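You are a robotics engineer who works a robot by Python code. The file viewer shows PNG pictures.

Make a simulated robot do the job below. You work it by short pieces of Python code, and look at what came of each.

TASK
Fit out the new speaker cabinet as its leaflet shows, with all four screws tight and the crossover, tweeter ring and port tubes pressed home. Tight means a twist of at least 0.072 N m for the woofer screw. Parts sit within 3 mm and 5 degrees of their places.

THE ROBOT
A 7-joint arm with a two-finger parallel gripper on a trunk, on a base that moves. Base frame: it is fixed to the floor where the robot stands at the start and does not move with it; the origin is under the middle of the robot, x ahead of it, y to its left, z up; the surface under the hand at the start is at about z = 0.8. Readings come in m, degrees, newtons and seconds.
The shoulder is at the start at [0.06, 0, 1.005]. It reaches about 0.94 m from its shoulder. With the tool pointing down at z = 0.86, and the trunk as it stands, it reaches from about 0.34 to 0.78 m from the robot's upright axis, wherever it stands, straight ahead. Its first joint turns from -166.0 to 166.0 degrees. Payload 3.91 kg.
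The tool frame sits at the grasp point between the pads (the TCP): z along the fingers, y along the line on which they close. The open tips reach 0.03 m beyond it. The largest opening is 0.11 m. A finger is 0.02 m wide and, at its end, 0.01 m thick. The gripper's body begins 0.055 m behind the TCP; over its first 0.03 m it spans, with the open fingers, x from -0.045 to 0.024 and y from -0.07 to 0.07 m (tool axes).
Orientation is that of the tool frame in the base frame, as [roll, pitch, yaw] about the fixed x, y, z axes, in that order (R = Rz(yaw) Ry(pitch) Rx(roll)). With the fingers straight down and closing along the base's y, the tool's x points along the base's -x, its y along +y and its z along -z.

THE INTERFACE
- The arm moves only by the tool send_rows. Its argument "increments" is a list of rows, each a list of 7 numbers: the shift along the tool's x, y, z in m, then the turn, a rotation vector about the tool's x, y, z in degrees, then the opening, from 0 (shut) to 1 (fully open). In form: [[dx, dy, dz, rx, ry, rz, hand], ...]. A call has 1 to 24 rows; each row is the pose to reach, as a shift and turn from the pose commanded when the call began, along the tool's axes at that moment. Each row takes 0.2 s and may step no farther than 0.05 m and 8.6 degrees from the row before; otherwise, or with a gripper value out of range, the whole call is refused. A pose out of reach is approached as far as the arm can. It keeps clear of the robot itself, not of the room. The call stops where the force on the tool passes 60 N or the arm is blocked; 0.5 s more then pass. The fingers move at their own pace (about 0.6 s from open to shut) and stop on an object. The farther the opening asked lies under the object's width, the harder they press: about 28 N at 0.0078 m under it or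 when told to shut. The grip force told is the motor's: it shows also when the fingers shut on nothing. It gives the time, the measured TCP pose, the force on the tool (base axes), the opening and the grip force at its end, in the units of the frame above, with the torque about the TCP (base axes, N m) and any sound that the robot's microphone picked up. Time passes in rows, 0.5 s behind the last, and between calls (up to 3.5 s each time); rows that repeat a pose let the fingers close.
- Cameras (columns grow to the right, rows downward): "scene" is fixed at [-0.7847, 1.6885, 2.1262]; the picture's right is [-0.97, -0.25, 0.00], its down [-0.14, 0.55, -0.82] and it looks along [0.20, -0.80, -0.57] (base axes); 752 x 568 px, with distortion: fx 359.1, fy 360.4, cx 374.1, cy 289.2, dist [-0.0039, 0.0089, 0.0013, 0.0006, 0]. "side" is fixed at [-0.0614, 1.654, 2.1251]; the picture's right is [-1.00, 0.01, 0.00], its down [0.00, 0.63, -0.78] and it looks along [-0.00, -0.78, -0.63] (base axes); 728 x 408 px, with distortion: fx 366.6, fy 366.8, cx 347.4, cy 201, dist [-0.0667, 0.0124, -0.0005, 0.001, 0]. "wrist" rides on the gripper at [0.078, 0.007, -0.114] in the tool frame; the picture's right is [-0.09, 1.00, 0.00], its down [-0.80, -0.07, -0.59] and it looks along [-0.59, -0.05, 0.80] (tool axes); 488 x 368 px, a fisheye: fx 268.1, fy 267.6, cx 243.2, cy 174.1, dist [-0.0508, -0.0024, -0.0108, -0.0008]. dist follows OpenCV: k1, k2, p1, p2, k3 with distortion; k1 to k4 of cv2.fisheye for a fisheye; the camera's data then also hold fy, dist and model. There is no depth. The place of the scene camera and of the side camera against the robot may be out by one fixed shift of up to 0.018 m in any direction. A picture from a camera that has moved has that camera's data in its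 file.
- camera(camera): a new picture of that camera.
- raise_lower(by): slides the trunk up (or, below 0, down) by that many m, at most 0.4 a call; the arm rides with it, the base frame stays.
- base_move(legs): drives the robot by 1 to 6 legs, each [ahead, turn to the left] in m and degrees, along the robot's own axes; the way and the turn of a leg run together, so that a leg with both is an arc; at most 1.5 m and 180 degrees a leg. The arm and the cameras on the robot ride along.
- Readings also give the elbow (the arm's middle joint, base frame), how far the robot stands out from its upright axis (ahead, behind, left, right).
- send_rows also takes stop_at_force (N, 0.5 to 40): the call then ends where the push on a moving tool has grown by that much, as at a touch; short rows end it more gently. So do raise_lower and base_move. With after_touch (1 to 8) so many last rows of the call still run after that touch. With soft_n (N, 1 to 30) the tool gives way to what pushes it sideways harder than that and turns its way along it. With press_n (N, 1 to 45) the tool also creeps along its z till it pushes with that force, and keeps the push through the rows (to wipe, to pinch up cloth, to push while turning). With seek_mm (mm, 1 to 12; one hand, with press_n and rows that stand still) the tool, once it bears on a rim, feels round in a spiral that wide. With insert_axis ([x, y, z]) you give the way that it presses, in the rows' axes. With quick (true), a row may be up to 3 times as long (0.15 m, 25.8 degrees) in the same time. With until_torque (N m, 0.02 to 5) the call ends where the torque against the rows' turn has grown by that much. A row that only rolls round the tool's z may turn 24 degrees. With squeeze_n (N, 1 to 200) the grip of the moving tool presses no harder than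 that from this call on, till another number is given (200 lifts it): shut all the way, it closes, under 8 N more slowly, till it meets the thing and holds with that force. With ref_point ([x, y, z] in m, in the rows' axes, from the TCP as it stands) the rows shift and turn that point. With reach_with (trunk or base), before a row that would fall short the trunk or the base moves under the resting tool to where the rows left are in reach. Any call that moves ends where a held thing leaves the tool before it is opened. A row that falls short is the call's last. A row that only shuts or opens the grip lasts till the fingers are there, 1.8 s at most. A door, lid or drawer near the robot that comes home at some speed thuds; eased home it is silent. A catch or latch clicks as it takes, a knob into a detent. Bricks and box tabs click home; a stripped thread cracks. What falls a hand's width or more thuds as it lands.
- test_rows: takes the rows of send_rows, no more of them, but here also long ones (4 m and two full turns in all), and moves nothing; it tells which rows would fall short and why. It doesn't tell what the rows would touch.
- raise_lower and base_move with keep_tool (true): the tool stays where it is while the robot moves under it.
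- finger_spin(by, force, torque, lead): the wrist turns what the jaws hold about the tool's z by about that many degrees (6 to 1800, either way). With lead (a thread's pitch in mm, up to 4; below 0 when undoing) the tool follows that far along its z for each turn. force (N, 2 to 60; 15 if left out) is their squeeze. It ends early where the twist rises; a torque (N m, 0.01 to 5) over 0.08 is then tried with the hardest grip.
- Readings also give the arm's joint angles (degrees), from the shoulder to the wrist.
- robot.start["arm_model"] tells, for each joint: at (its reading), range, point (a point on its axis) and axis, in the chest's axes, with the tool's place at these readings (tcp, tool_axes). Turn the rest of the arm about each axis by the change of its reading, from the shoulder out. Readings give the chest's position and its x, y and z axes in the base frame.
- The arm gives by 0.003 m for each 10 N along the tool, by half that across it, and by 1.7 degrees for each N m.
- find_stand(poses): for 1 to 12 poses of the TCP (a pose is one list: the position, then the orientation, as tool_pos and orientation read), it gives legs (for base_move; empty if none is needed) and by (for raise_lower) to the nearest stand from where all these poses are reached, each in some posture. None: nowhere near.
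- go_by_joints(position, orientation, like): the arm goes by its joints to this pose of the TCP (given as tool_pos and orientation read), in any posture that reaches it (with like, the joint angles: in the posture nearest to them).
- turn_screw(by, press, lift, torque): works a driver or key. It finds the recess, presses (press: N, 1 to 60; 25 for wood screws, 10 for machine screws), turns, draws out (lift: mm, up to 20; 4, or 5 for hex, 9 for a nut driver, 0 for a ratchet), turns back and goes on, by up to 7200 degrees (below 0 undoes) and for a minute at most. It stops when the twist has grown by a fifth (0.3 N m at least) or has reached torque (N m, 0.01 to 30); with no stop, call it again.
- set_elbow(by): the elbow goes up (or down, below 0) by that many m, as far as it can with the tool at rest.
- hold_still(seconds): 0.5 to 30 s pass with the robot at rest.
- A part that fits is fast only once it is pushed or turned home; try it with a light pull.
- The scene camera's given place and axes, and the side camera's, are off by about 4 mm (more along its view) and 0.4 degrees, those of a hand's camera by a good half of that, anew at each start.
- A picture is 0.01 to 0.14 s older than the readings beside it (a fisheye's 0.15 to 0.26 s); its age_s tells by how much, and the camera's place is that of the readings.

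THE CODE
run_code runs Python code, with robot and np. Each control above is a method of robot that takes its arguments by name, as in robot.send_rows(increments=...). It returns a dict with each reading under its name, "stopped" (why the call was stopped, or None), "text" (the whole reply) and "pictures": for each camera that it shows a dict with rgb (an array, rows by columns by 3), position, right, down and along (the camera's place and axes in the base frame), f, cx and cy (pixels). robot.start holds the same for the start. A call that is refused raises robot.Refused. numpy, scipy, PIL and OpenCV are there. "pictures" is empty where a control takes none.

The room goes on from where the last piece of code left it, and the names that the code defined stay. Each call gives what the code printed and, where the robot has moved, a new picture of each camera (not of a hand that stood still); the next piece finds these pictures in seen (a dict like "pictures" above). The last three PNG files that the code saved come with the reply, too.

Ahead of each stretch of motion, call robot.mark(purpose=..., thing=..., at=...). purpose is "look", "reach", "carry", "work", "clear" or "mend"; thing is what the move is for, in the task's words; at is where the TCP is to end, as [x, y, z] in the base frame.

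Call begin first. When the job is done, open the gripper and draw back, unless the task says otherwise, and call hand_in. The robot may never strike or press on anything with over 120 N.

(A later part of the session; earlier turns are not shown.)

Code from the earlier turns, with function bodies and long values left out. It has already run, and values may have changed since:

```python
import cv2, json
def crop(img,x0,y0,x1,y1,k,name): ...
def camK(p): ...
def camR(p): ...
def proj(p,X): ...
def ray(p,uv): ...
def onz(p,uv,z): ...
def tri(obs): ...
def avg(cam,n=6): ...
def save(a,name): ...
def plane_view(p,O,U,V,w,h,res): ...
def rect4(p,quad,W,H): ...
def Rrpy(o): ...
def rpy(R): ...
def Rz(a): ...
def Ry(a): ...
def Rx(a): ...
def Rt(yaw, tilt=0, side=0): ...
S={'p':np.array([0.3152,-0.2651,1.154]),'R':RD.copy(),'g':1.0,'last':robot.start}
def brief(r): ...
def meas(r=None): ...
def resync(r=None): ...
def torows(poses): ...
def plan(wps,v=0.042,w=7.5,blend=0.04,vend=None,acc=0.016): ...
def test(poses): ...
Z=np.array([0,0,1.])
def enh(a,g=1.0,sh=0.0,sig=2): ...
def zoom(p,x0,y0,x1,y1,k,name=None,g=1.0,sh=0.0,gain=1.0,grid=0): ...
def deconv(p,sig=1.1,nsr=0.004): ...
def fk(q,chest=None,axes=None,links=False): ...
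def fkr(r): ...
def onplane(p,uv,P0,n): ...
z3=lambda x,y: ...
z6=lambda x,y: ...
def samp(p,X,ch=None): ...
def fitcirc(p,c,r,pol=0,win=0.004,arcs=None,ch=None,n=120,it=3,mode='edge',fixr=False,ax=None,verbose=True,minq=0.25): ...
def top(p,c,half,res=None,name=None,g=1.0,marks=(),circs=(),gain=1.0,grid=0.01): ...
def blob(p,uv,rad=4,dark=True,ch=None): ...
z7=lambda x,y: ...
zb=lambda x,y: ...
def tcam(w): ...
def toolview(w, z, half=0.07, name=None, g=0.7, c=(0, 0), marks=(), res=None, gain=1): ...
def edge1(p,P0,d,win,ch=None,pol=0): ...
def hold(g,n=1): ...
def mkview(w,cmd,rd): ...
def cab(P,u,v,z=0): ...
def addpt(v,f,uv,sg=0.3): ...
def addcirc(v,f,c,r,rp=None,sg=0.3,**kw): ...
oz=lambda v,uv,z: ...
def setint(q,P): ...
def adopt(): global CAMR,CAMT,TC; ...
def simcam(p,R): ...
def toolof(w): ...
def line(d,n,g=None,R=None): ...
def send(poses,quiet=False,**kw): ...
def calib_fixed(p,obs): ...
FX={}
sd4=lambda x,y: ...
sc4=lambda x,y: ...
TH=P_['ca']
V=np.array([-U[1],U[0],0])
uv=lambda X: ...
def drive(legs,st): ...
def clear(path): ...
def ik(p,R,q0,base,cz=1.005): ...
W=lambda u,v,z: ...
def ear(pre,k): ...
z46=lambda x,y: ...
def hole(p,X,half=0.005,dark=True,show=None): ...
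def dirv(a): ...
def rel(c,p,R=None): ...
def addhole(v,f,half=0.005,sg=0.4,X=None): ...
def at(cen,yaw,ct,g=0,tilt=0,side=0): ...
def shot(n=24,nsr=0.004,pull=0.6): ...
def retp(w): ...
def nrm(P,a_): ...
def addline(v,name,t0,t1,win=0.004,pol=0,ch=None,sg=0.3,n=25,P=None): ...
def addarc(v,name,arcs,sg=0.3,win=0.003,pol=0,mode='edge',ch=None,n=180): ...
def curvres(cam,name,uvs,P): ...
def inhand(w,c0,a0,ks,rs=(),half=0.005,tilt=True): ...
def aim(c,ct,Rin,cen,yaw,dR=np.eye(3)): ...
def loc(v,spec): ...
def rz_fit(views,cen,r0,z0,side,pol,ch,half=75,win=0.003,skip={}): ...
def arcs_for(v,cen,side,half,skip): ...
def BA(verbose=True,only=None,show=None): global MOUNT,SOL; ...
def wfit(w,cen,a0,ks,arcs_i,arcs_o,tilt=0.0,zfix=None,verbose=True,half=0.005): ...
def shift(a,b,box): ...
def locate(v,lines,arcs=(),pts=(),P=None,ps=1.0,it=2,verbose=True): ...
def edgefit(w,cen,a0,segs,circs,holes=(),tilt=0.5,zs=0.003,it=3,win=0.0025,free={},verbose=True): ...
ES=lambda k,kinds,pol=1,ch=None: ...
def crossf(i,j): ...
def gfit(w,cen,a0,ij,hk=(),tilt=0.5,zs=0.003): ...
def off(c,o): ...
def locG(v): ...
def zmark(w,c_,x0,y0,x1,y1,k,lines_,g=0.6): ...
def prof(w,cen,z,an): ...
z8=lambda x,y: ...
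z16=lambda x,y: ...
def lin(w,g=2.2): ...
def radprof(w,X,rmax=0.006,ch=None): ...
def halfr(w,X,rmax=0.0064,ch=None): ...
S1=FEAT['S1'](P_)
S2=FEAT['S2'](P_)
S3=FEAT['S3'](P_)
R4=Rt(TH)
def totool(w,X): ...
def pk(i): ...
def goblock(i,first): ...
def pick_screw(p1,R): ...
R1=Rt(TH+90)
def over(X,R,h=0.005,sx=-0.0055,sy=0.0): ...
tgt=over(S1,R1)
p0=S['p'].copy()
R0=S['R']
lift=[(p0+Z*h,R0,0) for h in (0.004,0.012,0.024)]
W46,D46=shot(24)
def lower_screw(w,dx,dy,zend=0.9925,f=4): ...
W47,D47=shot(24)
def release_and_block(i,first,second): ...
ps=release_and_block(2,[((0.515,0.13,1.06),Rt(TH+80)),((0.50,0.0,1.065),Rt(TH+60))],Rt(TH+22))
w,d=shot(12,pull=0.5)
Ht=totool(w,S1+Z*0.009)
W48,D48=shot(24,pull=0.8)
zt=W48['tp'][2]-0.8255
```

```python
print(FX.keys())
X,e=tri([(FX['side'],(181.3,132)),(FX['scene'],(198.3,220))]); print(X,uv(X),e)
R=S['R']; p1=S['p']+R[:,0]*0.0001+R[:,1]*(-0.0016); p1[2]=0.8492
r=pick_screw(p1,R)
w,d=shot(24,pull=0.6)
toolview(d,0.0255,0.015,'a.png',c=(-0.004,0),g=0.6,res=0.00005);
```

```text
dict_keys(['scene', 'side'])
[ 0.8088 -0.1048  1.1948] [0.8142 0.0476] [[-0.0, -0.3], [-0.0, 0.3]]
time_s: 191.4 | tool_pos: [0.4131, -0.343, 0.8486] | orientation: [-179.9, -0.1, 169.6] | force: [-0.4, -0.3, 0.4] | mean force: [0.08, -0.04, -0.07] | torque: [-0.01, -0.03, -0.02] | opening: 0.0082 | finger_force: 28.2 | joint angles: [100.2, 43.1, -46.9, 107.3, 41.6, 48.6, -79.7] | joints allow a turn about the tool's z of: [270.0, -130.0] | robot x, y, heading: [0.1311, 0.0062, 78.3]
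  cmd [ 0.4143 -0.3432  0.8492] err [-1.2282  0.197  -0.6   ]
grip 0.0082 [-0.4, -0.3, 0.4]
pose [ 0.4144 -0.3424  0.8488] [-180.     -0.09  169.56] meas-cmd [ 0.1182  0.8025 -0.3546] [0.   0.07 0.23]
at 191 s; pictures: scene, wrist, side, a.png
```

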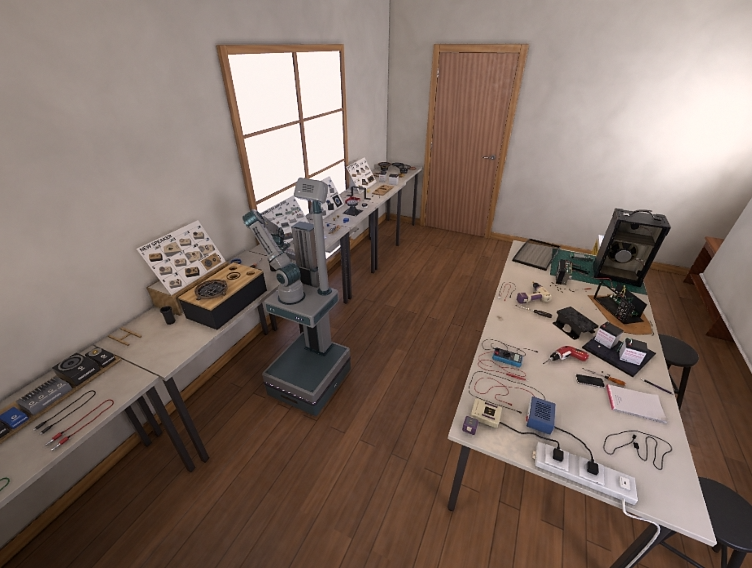

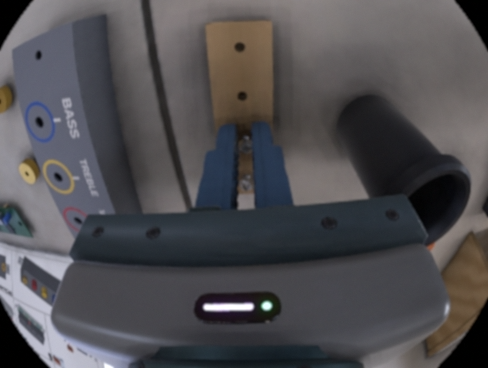

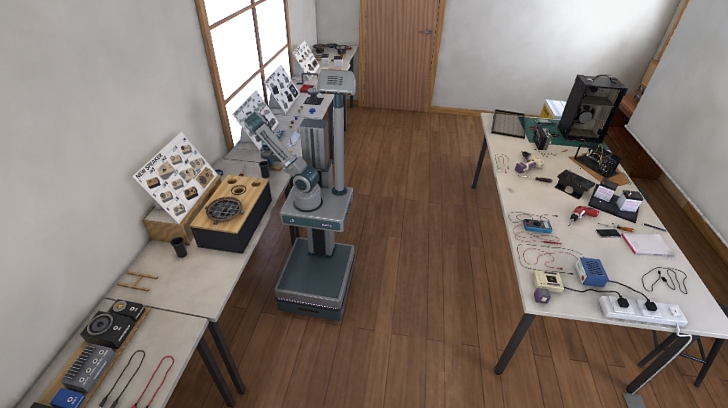

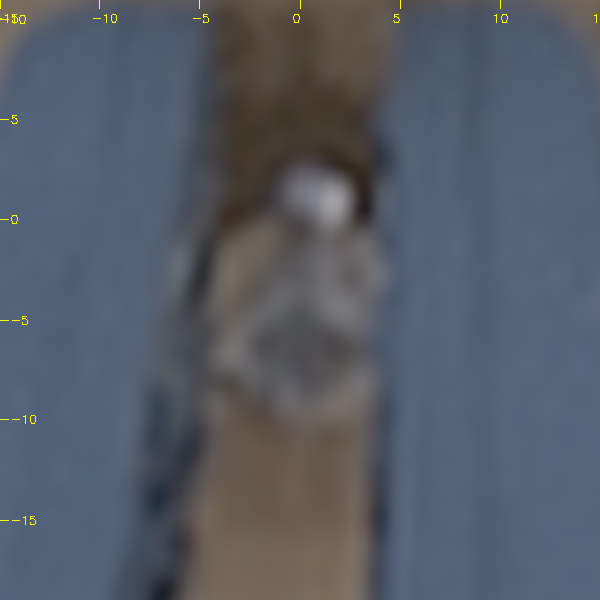

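```python
R3=Rt(TH+180)
tgt=over(S3,R3,h=0.0025)
def carry(tgt,R,mid):
    p0=S['p'].copy(); R0=S['R']
    lift=[(p0+Z*h,R0,0) for h in (0.004,0.012,0.024)]
    S['p']=lift[-1][0]
    ps=plan([(p0+Z*0.09,R0)]+mid+[(tgt+Z*0.02,R),(tgt,R)])
    S['p']=p0
    return lift+ps+[ps[-1]]*2
ps=carry(tgt,R3,[((0.47,-0.2,1.05),Rt(TH+40)),((0.53,0.0,1.07),Rt(TH+100)),((0.59,0.16,1.065),Rt(TH+155)),(tgt+Z*0.045-V*0.012,R3)])
t_=test(ps)
if 'every row' in t_['text']:
    robot.mark(purpose='carry',thing='woofer screw',at=tgt.tolist())
    r=send(ps)
    W49,D49=shot(24)
    Ht=totool(W49,S3+Z*0.009); print(Ht)
    toolview(D49,Ht[2],0.016,'a.png',c=(-0.007,0),g=0.6,marks=[Ht])
    toolview(D49,Ht[2]-0.011,0.11,'b.png',c=(-0.03,0),g=0.7);
```

```text
34 rows: every row is in reach
time_s: 198.9 | tool_pos: [0.6311, 0.2404, 1.006] | orientation: [179.7, -0.1, -10.5] | force: [0.0, -0.2, 0.7] | mean force: [0.34, 0.18, -0.15] | torque: [0.03, -0.01, 0.0] | opening: 0.0082 | finger_force: 28.0 | joint angles: [44.6, 25.3, -19.1, 92.7, 8.7, 63.6, -156.9] | joints allow a turn about the tool's z of: [360.0, -20.0] | robot x, y, heading: [0.1311, 0.0062, 78.3]
  cmd [0.6313 0.2402 1.0087] err [-0.2169  0.1717 -2.6522]
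pose [0.6326 0.2392 1.0058] [179.73  -0.05 -10.56] meas-cmd [ 1.2533 -1.0723 -2.8596] [-0.27  0.    0.17]
[-0.007  -0.0011  0.0456]
at 199 s; pictures: scene, wrist, side, a.png, b.png
```

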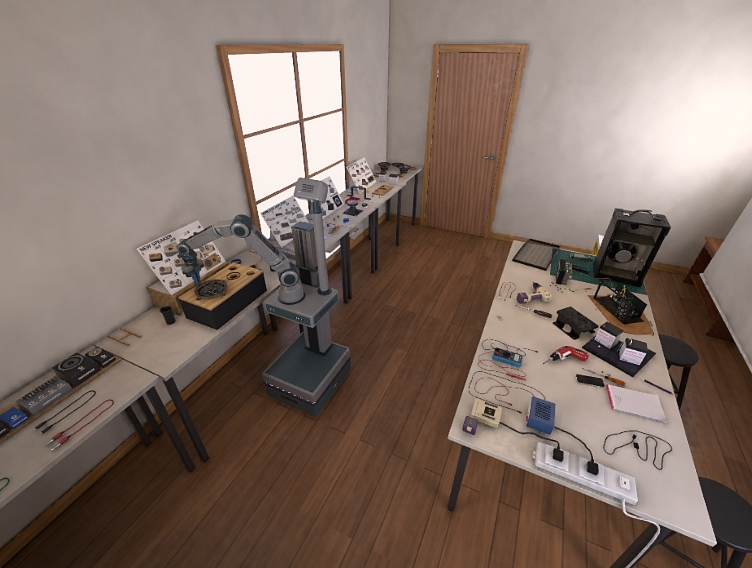

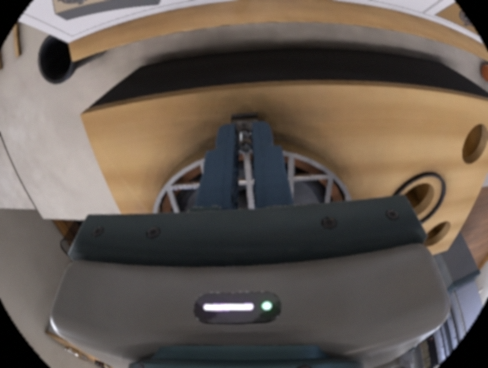

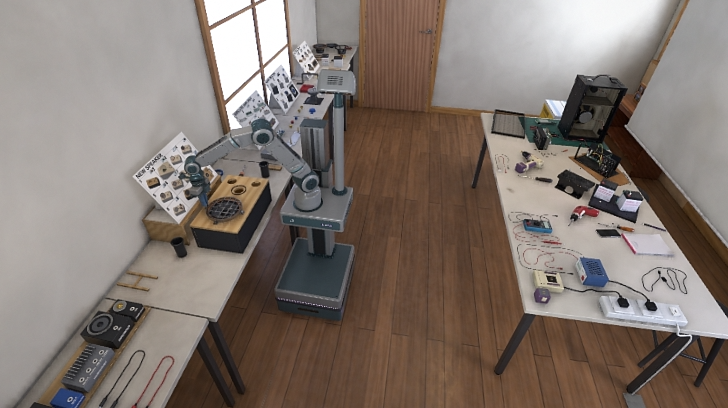

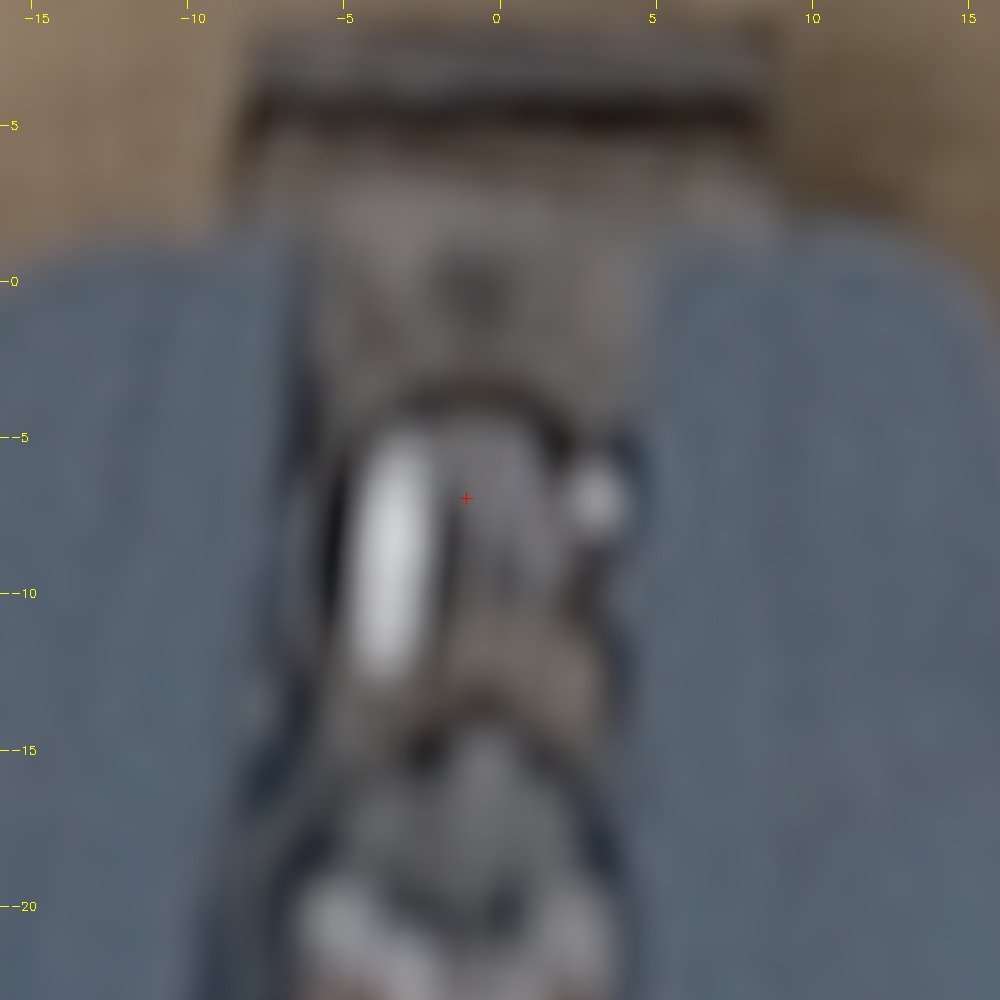

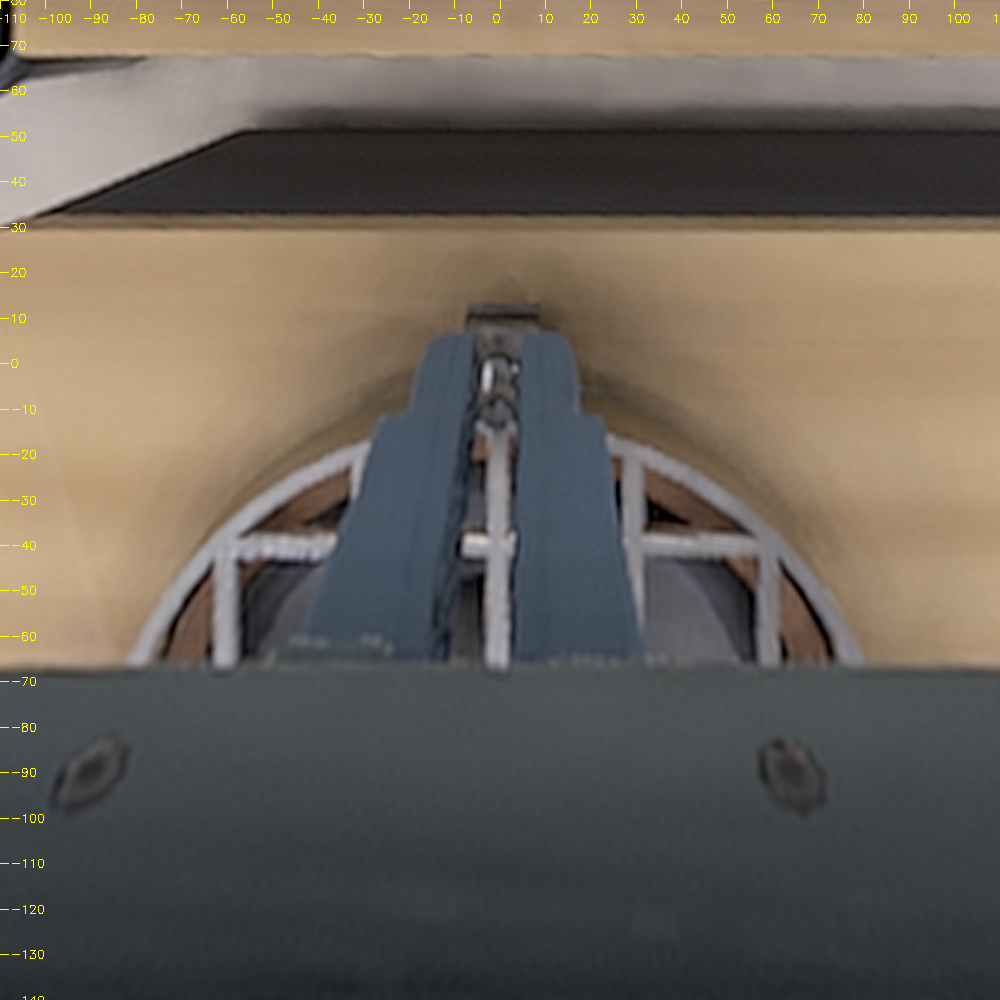

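```python
def lower_screw(w,dx,dy,zend=0.9925,f=4,hs0=(0.0015,0.003)):
    R=S['R']; p0=S['p'].copy(); p1=p0+R[:,0]*dx+R[:,1]*dy
    dz=w['tp'][2]-zend
    hs=list(hs0)+list(np.arange(hs0[-1]+0.0012,dz+0.0012,0.0012))
    ps=[(p1-Z*h,R,0) for h in hs]
    robot.mark(purpose='carry',thing='woofer screw',at=ps[-1][0].tolist())
    return send(ps,stop_at_force=f)
r=lower_screw(W49,0.0,0.0009,zend=0.9895,hs0=(0.0,0.0005))
W50,D50=shot(24)
Ht=totool(W50,S3+Z*0.009); print(Ht)
toolview(D50,Ht[2],0.016,'a.png',c=(-0.007,0),g=0.6,marks=[Ht]);
```

```text
time_s: 202.9 | tool_pos: [0.6306, 0.2402, 0.9932] | orientation: [179.8, -0.1, -10.6] | force: [0.1, 0.7, 0.4] | torque: [0.06, 0.0, 0.0] | opening: 0.0082 | finger_force: 27.9 | joint angles: [44.9, 26.0, -18.8, 93.8, 9.0, 61.8, -157.1] | joints allow a turn about the tool's z of: [360.0, -20.0] | robot x, y, heading: [0.1311, 0.0062, 78.3] | stopped in row 16: the force on the tool changed by as much as was asked; the commanded pose now lies on the row's line, as far along as the tool got
  cmd [0.6319 0.2387 0.9932] err [-1.3021  1.4995  0.    ]
pose [0.6321 0.2394 0.9932] [179.85  -0.06 -10.67] meas-cmd [0.2459 0.6661 0.0279] [-0.08 -0.04  0.01]
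[-0.0065 -0.0008  0.0331]
at 203 s; pictures: scene, wrist, side, a.png
```

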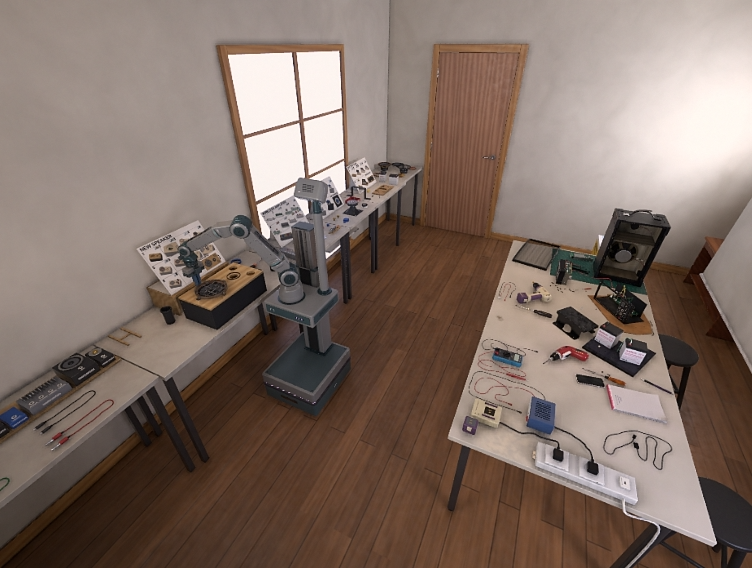

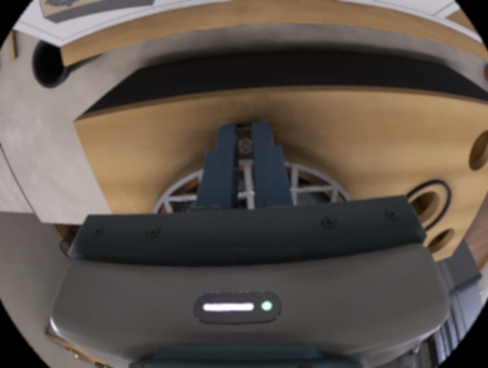

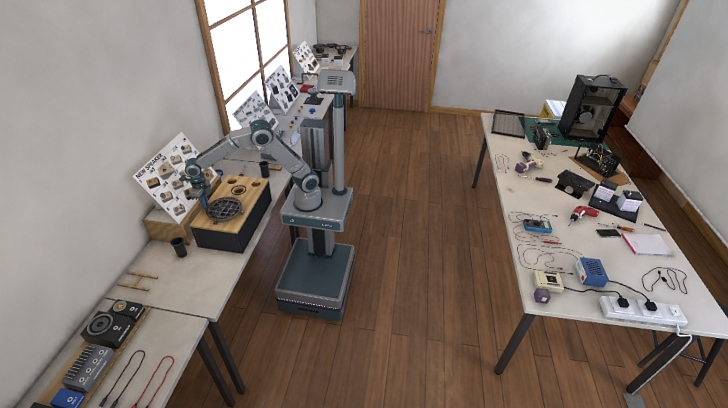

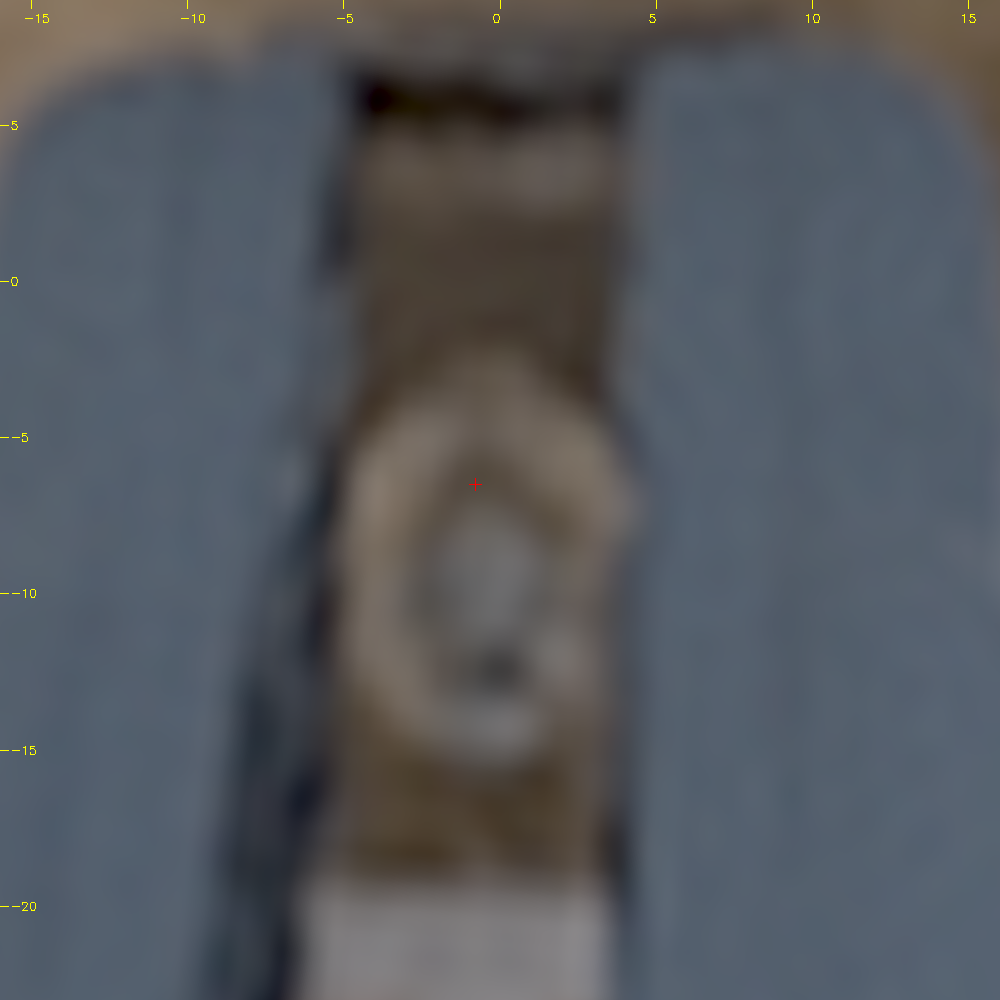

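```python
p0=S['p'].copy(); R=S['R']
robot.mark(purpose='clear',thing='woofer screw',at=(p0+Z*0.03).tolist())
pre=[(p0,R,0.19),(p0+Z*0.004,R,0.19),(p0+Z*0.016,R,0.19),(p0+Z*0.032,R,0.19)]
r=send(pre,quiet=True)
w,d=shot(12,pull=0.5); Ht=totool(w,S3+Z*0.009)
toolview(d,Ht[2]-0.011,0.02,'b.png',c=(-0.005,0),g=0.6,marks=[Ht,Ht-[0,0,0.011]],res=0.00007)
robot.mark(purpose='reach',thing='woofer screw',at=pk(3).tolist())
ps=plan([((0.615,0.20,1.06),Rt(TH+168)),((0.55,0.0,1.065),Rt(TH+80)),((0.50,-0.2,1.02),Rt(TH+12)),((0.485,-0.27,0.985),R4)],vend=0.012)
ps+=[ps[-1]]
test(ps)
r=send(ps)
W51,D51=shot(24,pull=0.6)
save(D51['rgb'],'a.png')
top(D51,(0.58,-0.26,0.817),0.16,name='c.png',g=0.8,grid=0.02);
```

```text
pose [0.6313 0.2382 1.0254] [179.78  -0.15 -10.66] meas-cmd [-0.7563 -0.9073  0.203 ] [-0.14 -0.1   0.02]
27 rows: would fall short: row 23 (row 23: the arm would meet the robot's body; short by 0.011 m and 203.0 degrees; another posture of the arm reaches the last pose; with reach_with the robot looks for a place from which the rows are in reach)
time_s: 210.7 | tool_pos: [0.4844, -0.2695, 0.9833] | orientation: [179.9, -0.1, 169.1] | force: [-0.6, 0.4, 0.2] | torque: [-0.01, -0.02, 0.0] | opening: 0.021 | finger_force: 0.0 | joint angles: [81.0, 30.2, -56.1, 103.0, 28.1, 62.2, -57.7] | joints allow a turn about the tool's z of: [260.0, -130.0] | robot x, y, heading: [0.1311, 0.0062, 78.3]
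  cmd [ 0.485 -0.27   0.985] err [-0.6  0.5 -1.7]
pose [ 0.4849 -0.2693  0.9829] [179.9   -0.12 169.11] meas-cmd [-0.1446  0.7076 -2.053 ] [ 0.12  0.1  -0.16]
at 211 s; pictures: scene, wrist, side, b.png, a.png, c.png
```

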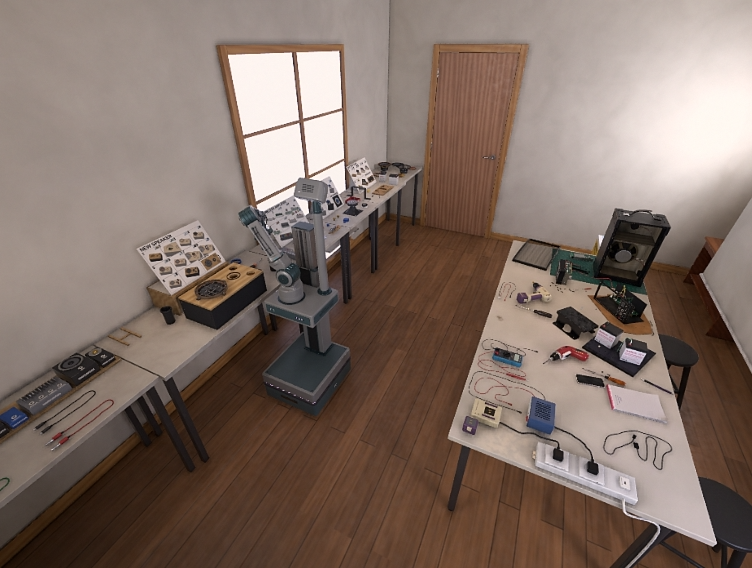

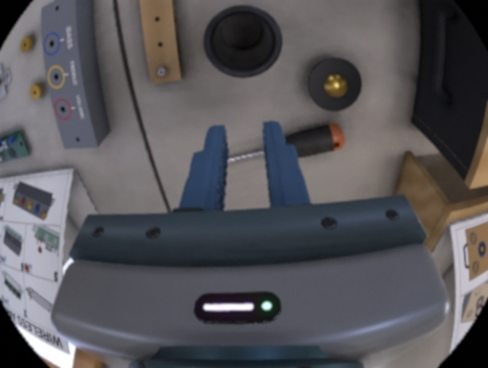

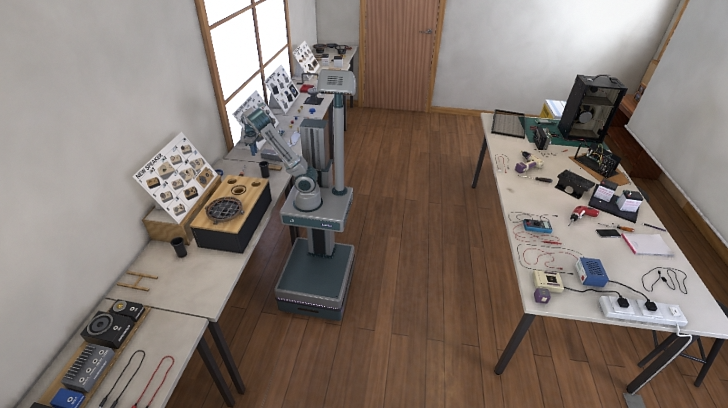

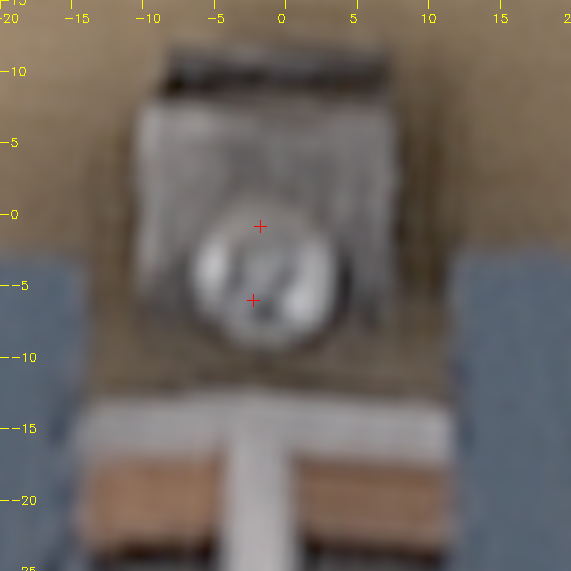

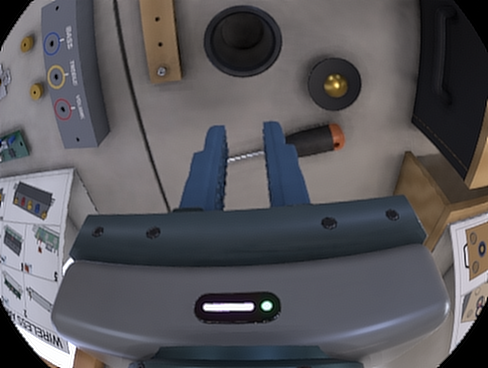

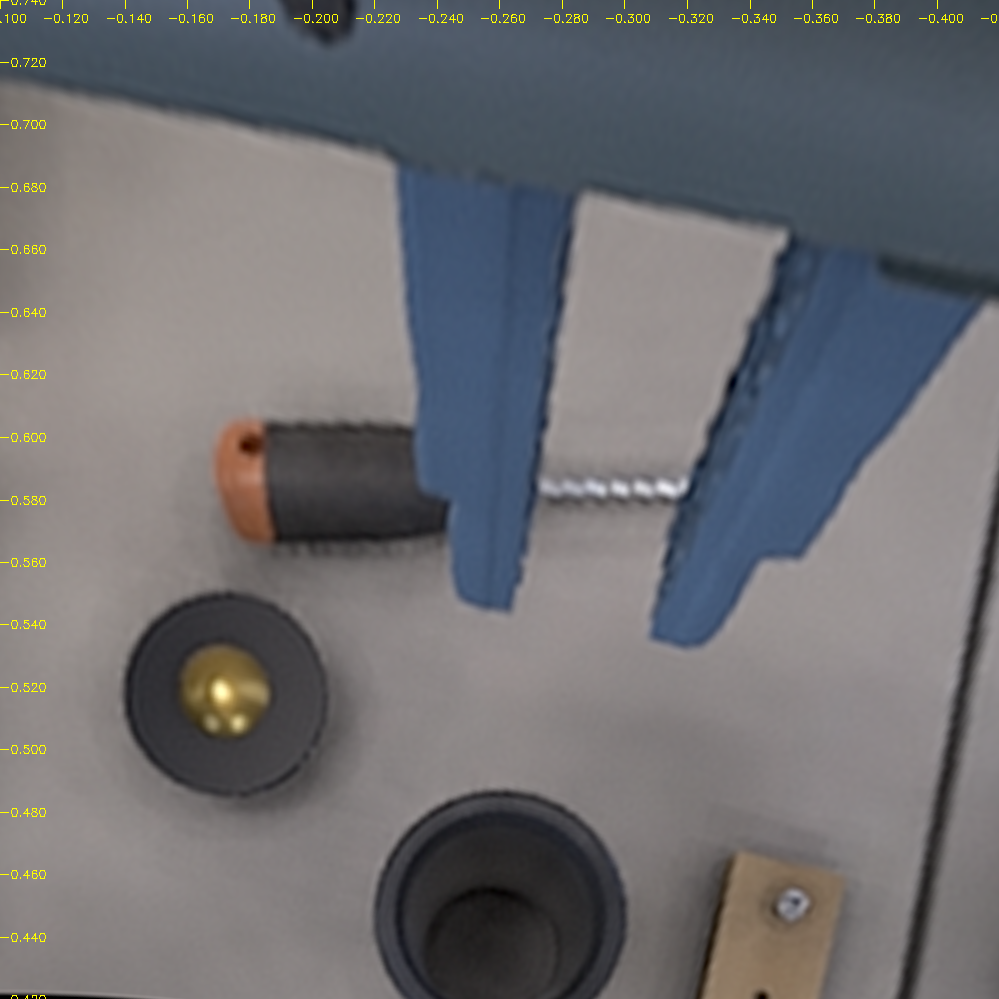

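```python
t=pk(3)+Z*0.016+np.array([0.0002,-0.0013,0])
ps=plan([(t+[0.004,0.006,0.085],R4),(t+Z*0.035,R4),(t,R4)]); ps+=[ps[-1]]*2
r=send(ps)
W52,D52=shot(24,pull=0.8)
zt=W52['tp'][2]-0.8255
toolview(D52,zt,0.02,'a.png',c=(-0.005,0),g=0.6,marks=[(-0.0054,0,zt)]);
```

```text
time_s: 212.3 | tool_pos: [0.4417, -0.3496, 0.8653] | orientation: [179.9, -0.1, 169.1] | force: [0.0, 0.6, 0.1] | mean force: [0.32, -0.49, -0.29] | torque: [0.02, 0.0, -0.03] | opening: 0.021 | finger_force: 0.0 | joint angles: [99.6, 43.4, -46.2, 102.1, 38.9, 52.0, -74.0] | joints allow a turn about the tool's z of: [270.0, -130.0] | robot x, y, heading: [0.1311, 0.0062, 78.3]
  cmd [ 0.4435 -0.3486  0.866 ] err [-1.8262 -1.0425 -0.7   ]
pose [ 0.4422 -0.3494  0.8654] [179.97  -0.09 169.06] meas-cmd [-1.3374 -0.8002 -0.6446] [ 0.04  0.08 -0.21]
at 212 s; pictures: scene, wrist, side, a.png
```

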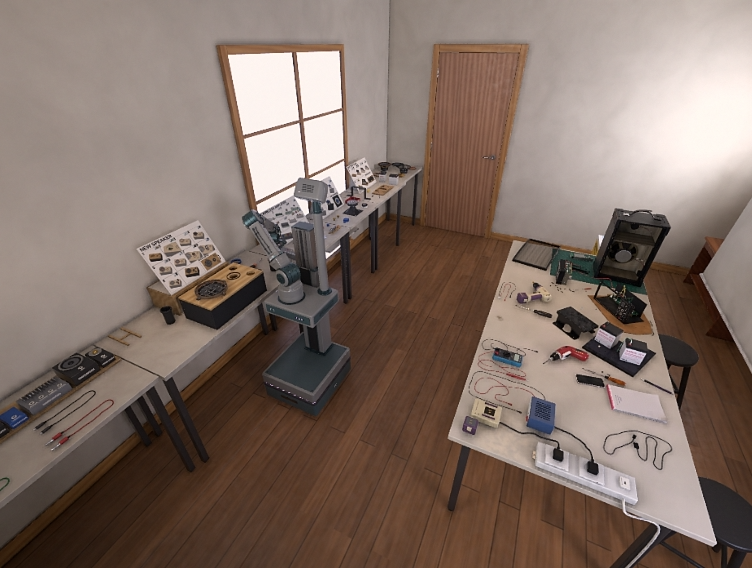

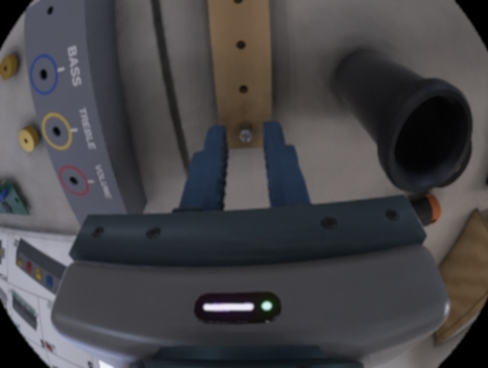

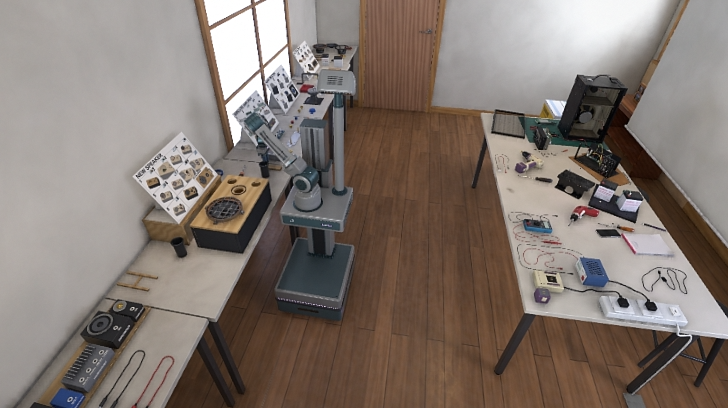

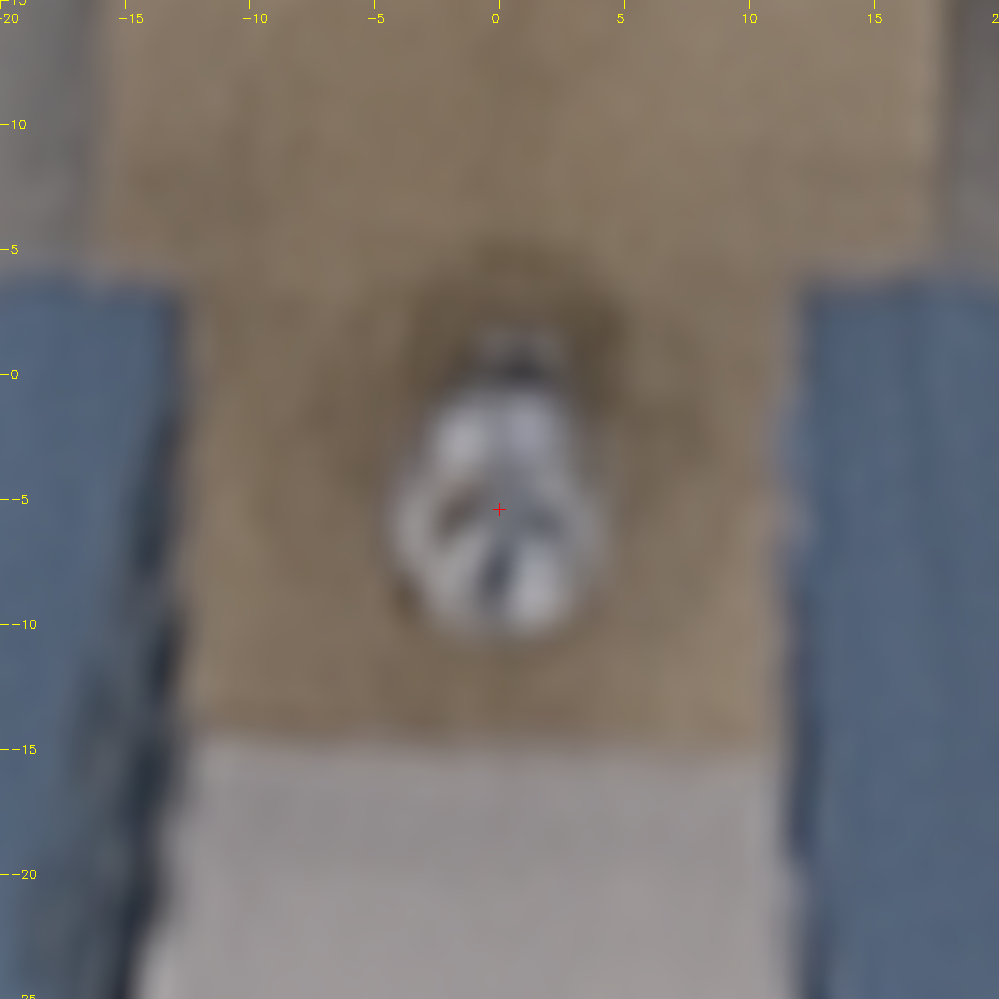

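```python
R=S['R']; p1=S['p']+R[:,0]*(-0.0009); p1[2]=0.8495
r=pick_screw(p1,R)
w,d=shot(24,pull=0.6); ZP4=w['tp'][2]
toolview(d,0.0255,0.015,'c.png',c=(-0.004,0),g=0.6,res=0.00005);
R2=Rt(TH-90)
tgt=over(S2,R2,h=0.004)
ps=carry(tgt,R2,[((0.49,-0.2,1.05),Rt(TH-10)),((0.52,0.05,1.07),Rt(TH-45)),((0.545,0.29,1.065),Rt(TH-82)),(tgt+Z*0.045-V*0.012,R2)])
t_=test(ps)
if 'every row' in t_['text'] and 0.006<r['opening']<0.01:
    robot.mark(purpose='carry',thing='woofer screw',at=tgt.tolist())
    r=send(ps)
    W53,D53=shot(24)
    Ht=totool(W53,S2+Z*0.009); print(Ht)
    toolview(D53,Ht[2],0.016,'a.png',c=(-0.007,0),g=0.6,marks=[Ht])
    toolview(D53,Ht[2]-0.011,0.11,'b.png',c=(-0.03,0),g=0.7);
```

```text
time_s: 213.8 | tool_pos: [0.4439, -0.3482, 0.8502] | orientation: [-180.0, -0.1, 169.2] | force: [-0.1, -0.8, 2.2] | mean force: [-0.14, 0.12, 1.03] | torque: [-0.01, -0.04, -0.02] | opening: 0.0078 | finger_force: 27.9 | joint angles: [100.1, 44.7, -44.9, 102.4, 40.1, 50.3, -74.4] | joints allow a turn about the tool's z of: [270.0, -130.0] | robot x, y, heading: [0.1311, 0.0062, 78.3]
  cmd [ 0.4433 -0.3494  0.8495] err [0.5598 1.1666 0.7   ]
grip 0.0078 [-0.1, -0.8, 2.2]
pose [ 0.4443 -0.3482  0.8504] [179.97  -0.15 169.18] meas-cmd [0.9618 1.1854 0.9111] [ 0.04  0.11 -0.  ]
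27 rows: every row is in reach
time_s: 220.0 | tool_pos: [0.5497, 0.3583, 1.0108] | orientation: [-179.9, -0.1, 79.4] | force: [0.7, -0.5, -1.1] | mean force: [-0.07, 0.25, 0.23] | torque: [-0.02, 0.01, 0.0] | opening: 0.0078 | finger_force: 27.6 | joint angles: [-7.8, 52.4, -86.2, 96.2, 53.0, 83.3, 94.2] | joints allow a turn about the tool's z of: [90.0, -300.0] | robot x, y, heading: [0.1311, 0.0062, 78.3]
  cmd [0.5524 0.3564 1.0102] err [-2.6662  1.9011  0.6478]
pose [0.5516 0.3585 1.0106] [-179.86   -0.09   79.35] meas-cmd [-0.7661  2.0992  0.4016] [0.11 0.12 0.08]
[-0.0075  0.0013  0.0504]
at 220 s; pictures: scene, wrist, side, c.png, a.png, b.png
```

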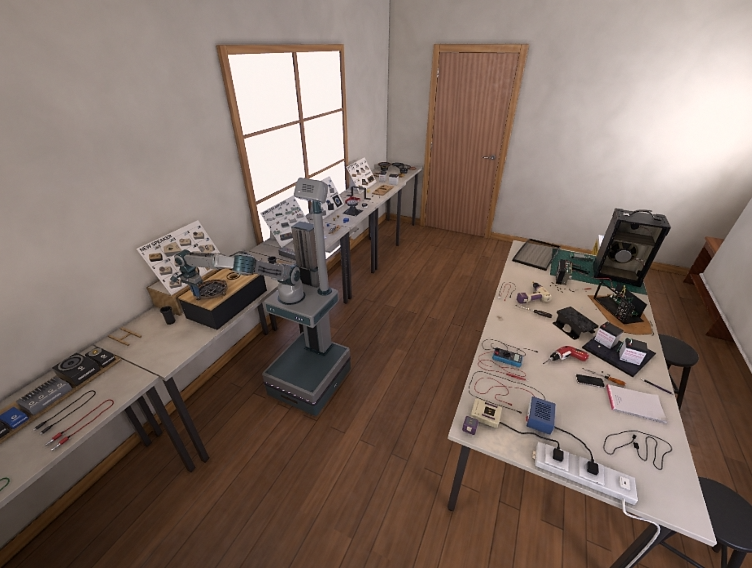

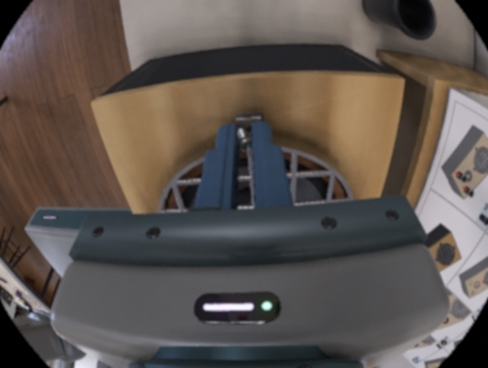

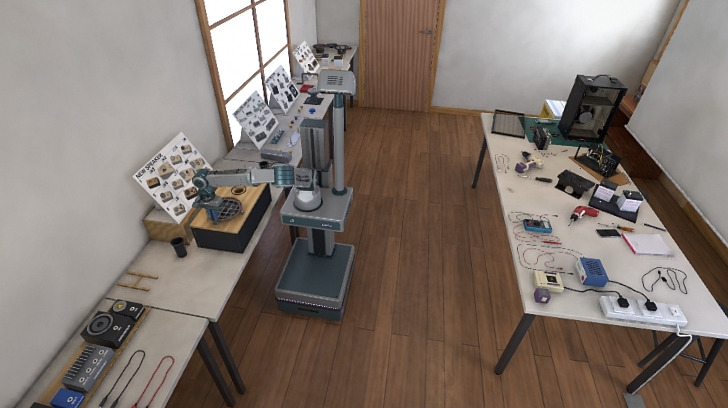

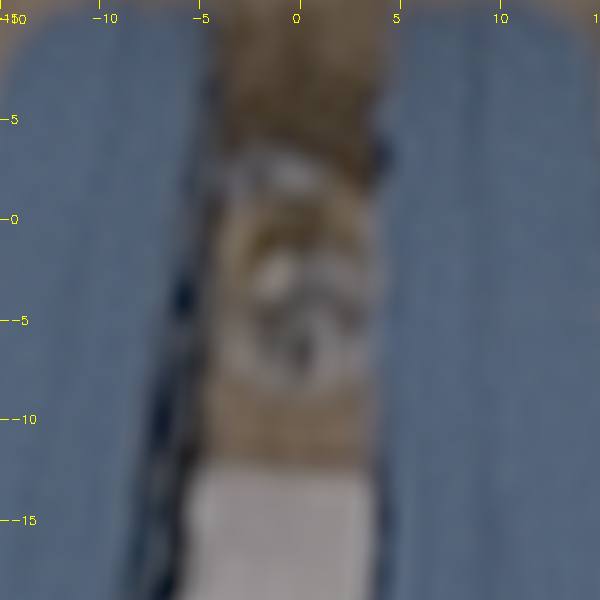

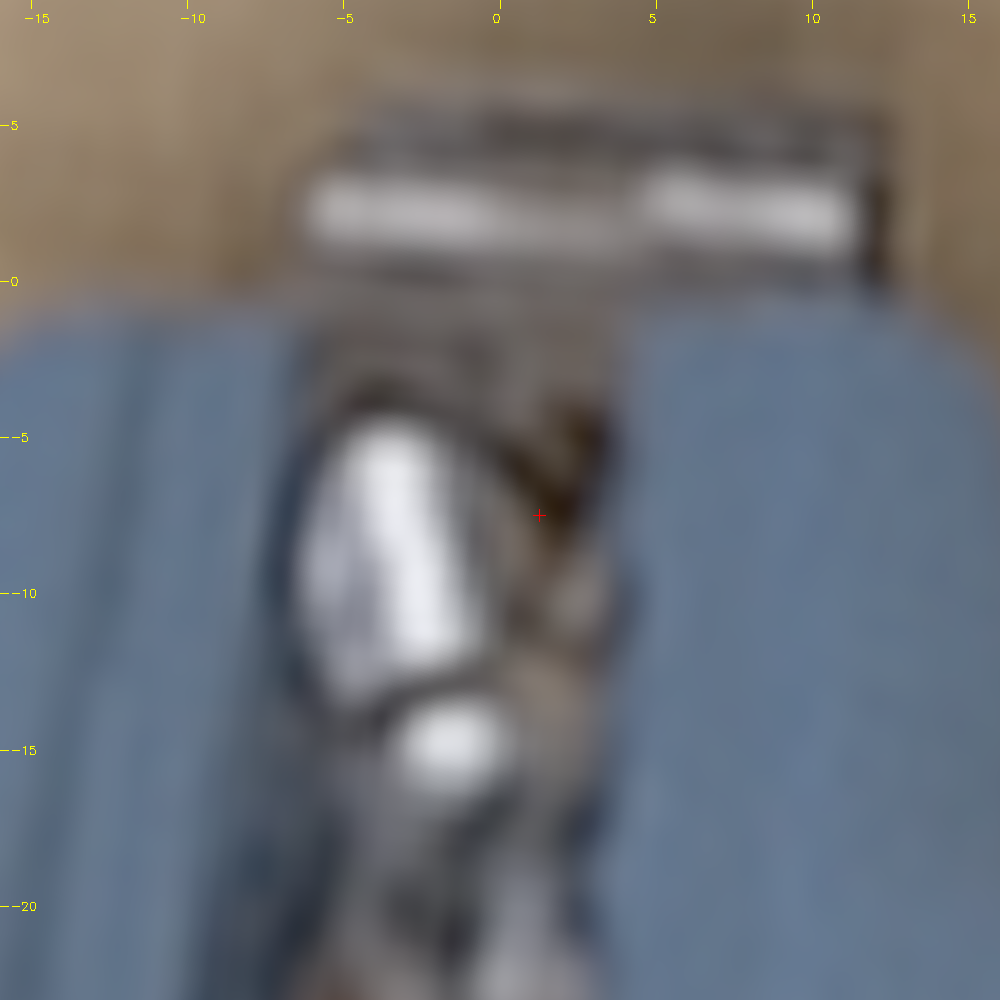

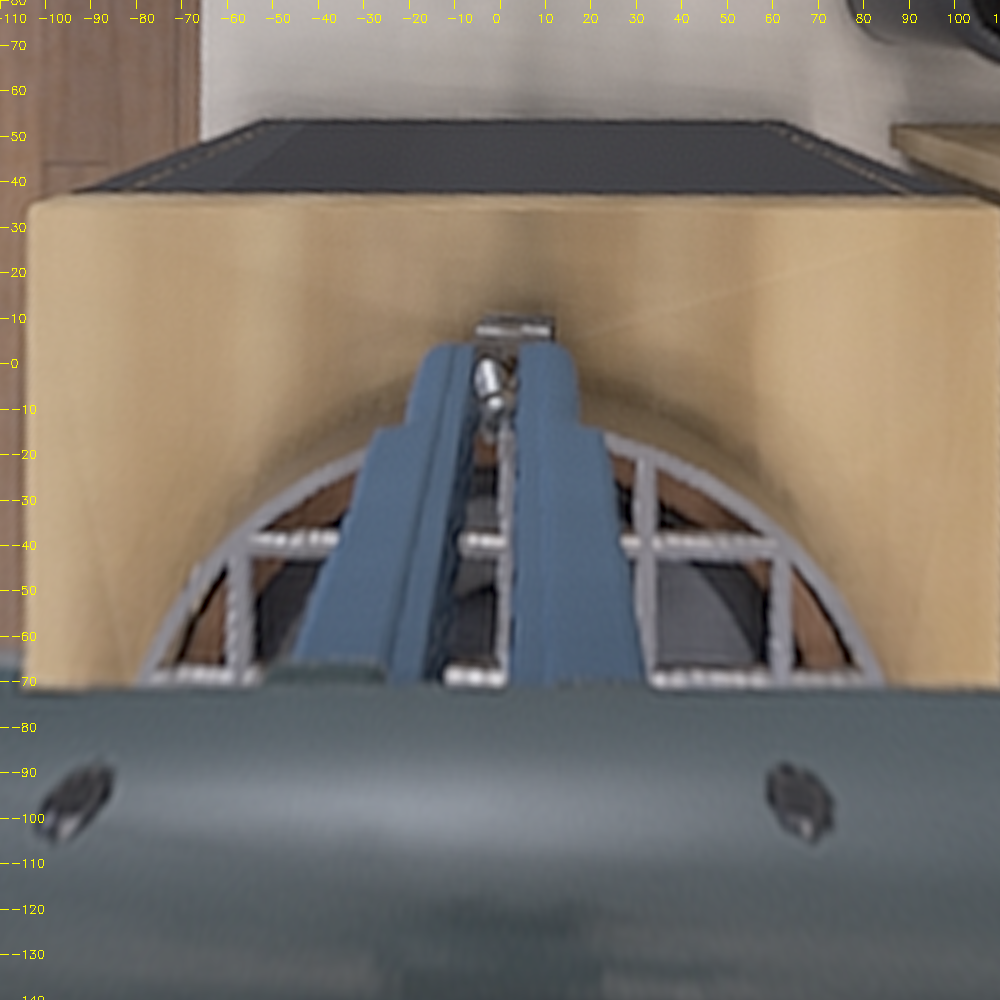

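```python
print(S['last']['elbow'])
tipT=np.array([-0.0046,-0.0032,0.0458]); holeT=np.array([-0.0071,0.0025,0.0504])
Hc=S['p']+S['R']@holeT   # in commanded coordinates
Rn=S['R']@Rx(-8.0)
pn=Hc+Z*0.0028-Rn@tipT
print(pn-S['p'])
robot.mark(purpose='carry',thing='woofer screw',at=pn.tolist())
p0,R0=S['p'].copy(),S['R'].copy()
ps=[]
for f in (0.25,0.6,0.9,1,1,1):
    Rk=R0@Rx(-8.0*f); tipk=(p0+R0@tipT)*(1-f)+(Hc+Z*0.0028)*f
    ps.append((tipk-Rk@tipT,Rk,0))
r=send(ps)
W54,D54=shot(24,pull=0.3)
Ht=totool(W54,S2+Z*0.009); print(Ht)
def earview(w,X,yaw,half=0.016,name='a.png',g=0.6,marks=(),res=None):
    e=-dirv(yaw); t=dirv(yaw+90); res=res or 2*half/1000
    O=np.array(X)+e*half-t*half
    a=np.ascontiguousarray(enh(plane_view(w,O,t,-e,2*half,2*half,res),g)).astype(np.uint8)
    n=a.shape[0]; gr=0.005 if half<0.03 else 0.01
    for k in np.arange(-np.floor(half/gr),np.floor(half/gr)+1)*gr:
        i=int((half-k)/res); cv2.line(a,(0,i),(8,i),(255,255,0),1); cv2.putText(a,'%.0f'%(k*1000),(12,i+4),0,0.4,(255,255,0),1)
        j=int((half+k)/res); cv2.line(a,(j,0),(j,8),(255,255,0),1); cv2.putText(a,'%.0f'%(k*1000),(j-8,22),0,0.4,(255,255,0),1)
    cv2.drawMarker(a,(n//2,n//2),(255,0,0),cv2.MARKER_CROSS,12,1)
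    for M in marks:
        q=onz(w,proj(w,M),X[2])[0]-O; cv2.drawMarker(a,(int(q@t/res),int(-q@e/res)),(0,255,0),cv2.MARKER_CROSS,12,1)
    if name: save(a,name)
    return a
tipW=W54['tp']+W54['tR']@tipT; print(tipW-S2)
earview(D54,S2+Z*0.009,TH-90,marks=[tipW,np.r_[tipW[:2],S2[2]+0.009]]);
```

```text
[0.1997, 0.3633, 1.2358]
[-0.0012 -0.0023 -0.0018]
time_s: 221.3 | tool_pos: [0.5484, 0.3552, 1.0094] | orientation: [171.7, -0.3, 79.4] | force: [-0.6, 0.4, 0.0] | mean force: [0.09, -0.2, -0.17] | torque: [0.0, -0.03, 0.0] | opening: 0.0078 | finger_force: 28.5 | joint angles: [-13.4, 53.5, -89.9, 101.4, 53.7, 74.9, 93.4] | joints allow a turn about the tool's z of: [90.0, -310.0] | robot x, y, heading: [0.131, 0.0062, 78.3]
  cmd [0.5507 0.3553 1.0086] err [-2.3463 -0.1357  0.8079]
pose [0.5507 0.3551 1.0093] [171.71  -0.24  79.39] meas-cmd [-0.0669 -0.2204  0.684 ] [ 0.15 -0.37  0.09]
[-0.0041 -0.0057  0.0488]
[ 0.0019 -0.0008  0.0123]
at 221 s; pictures: scene, wrist, side, a.png
```

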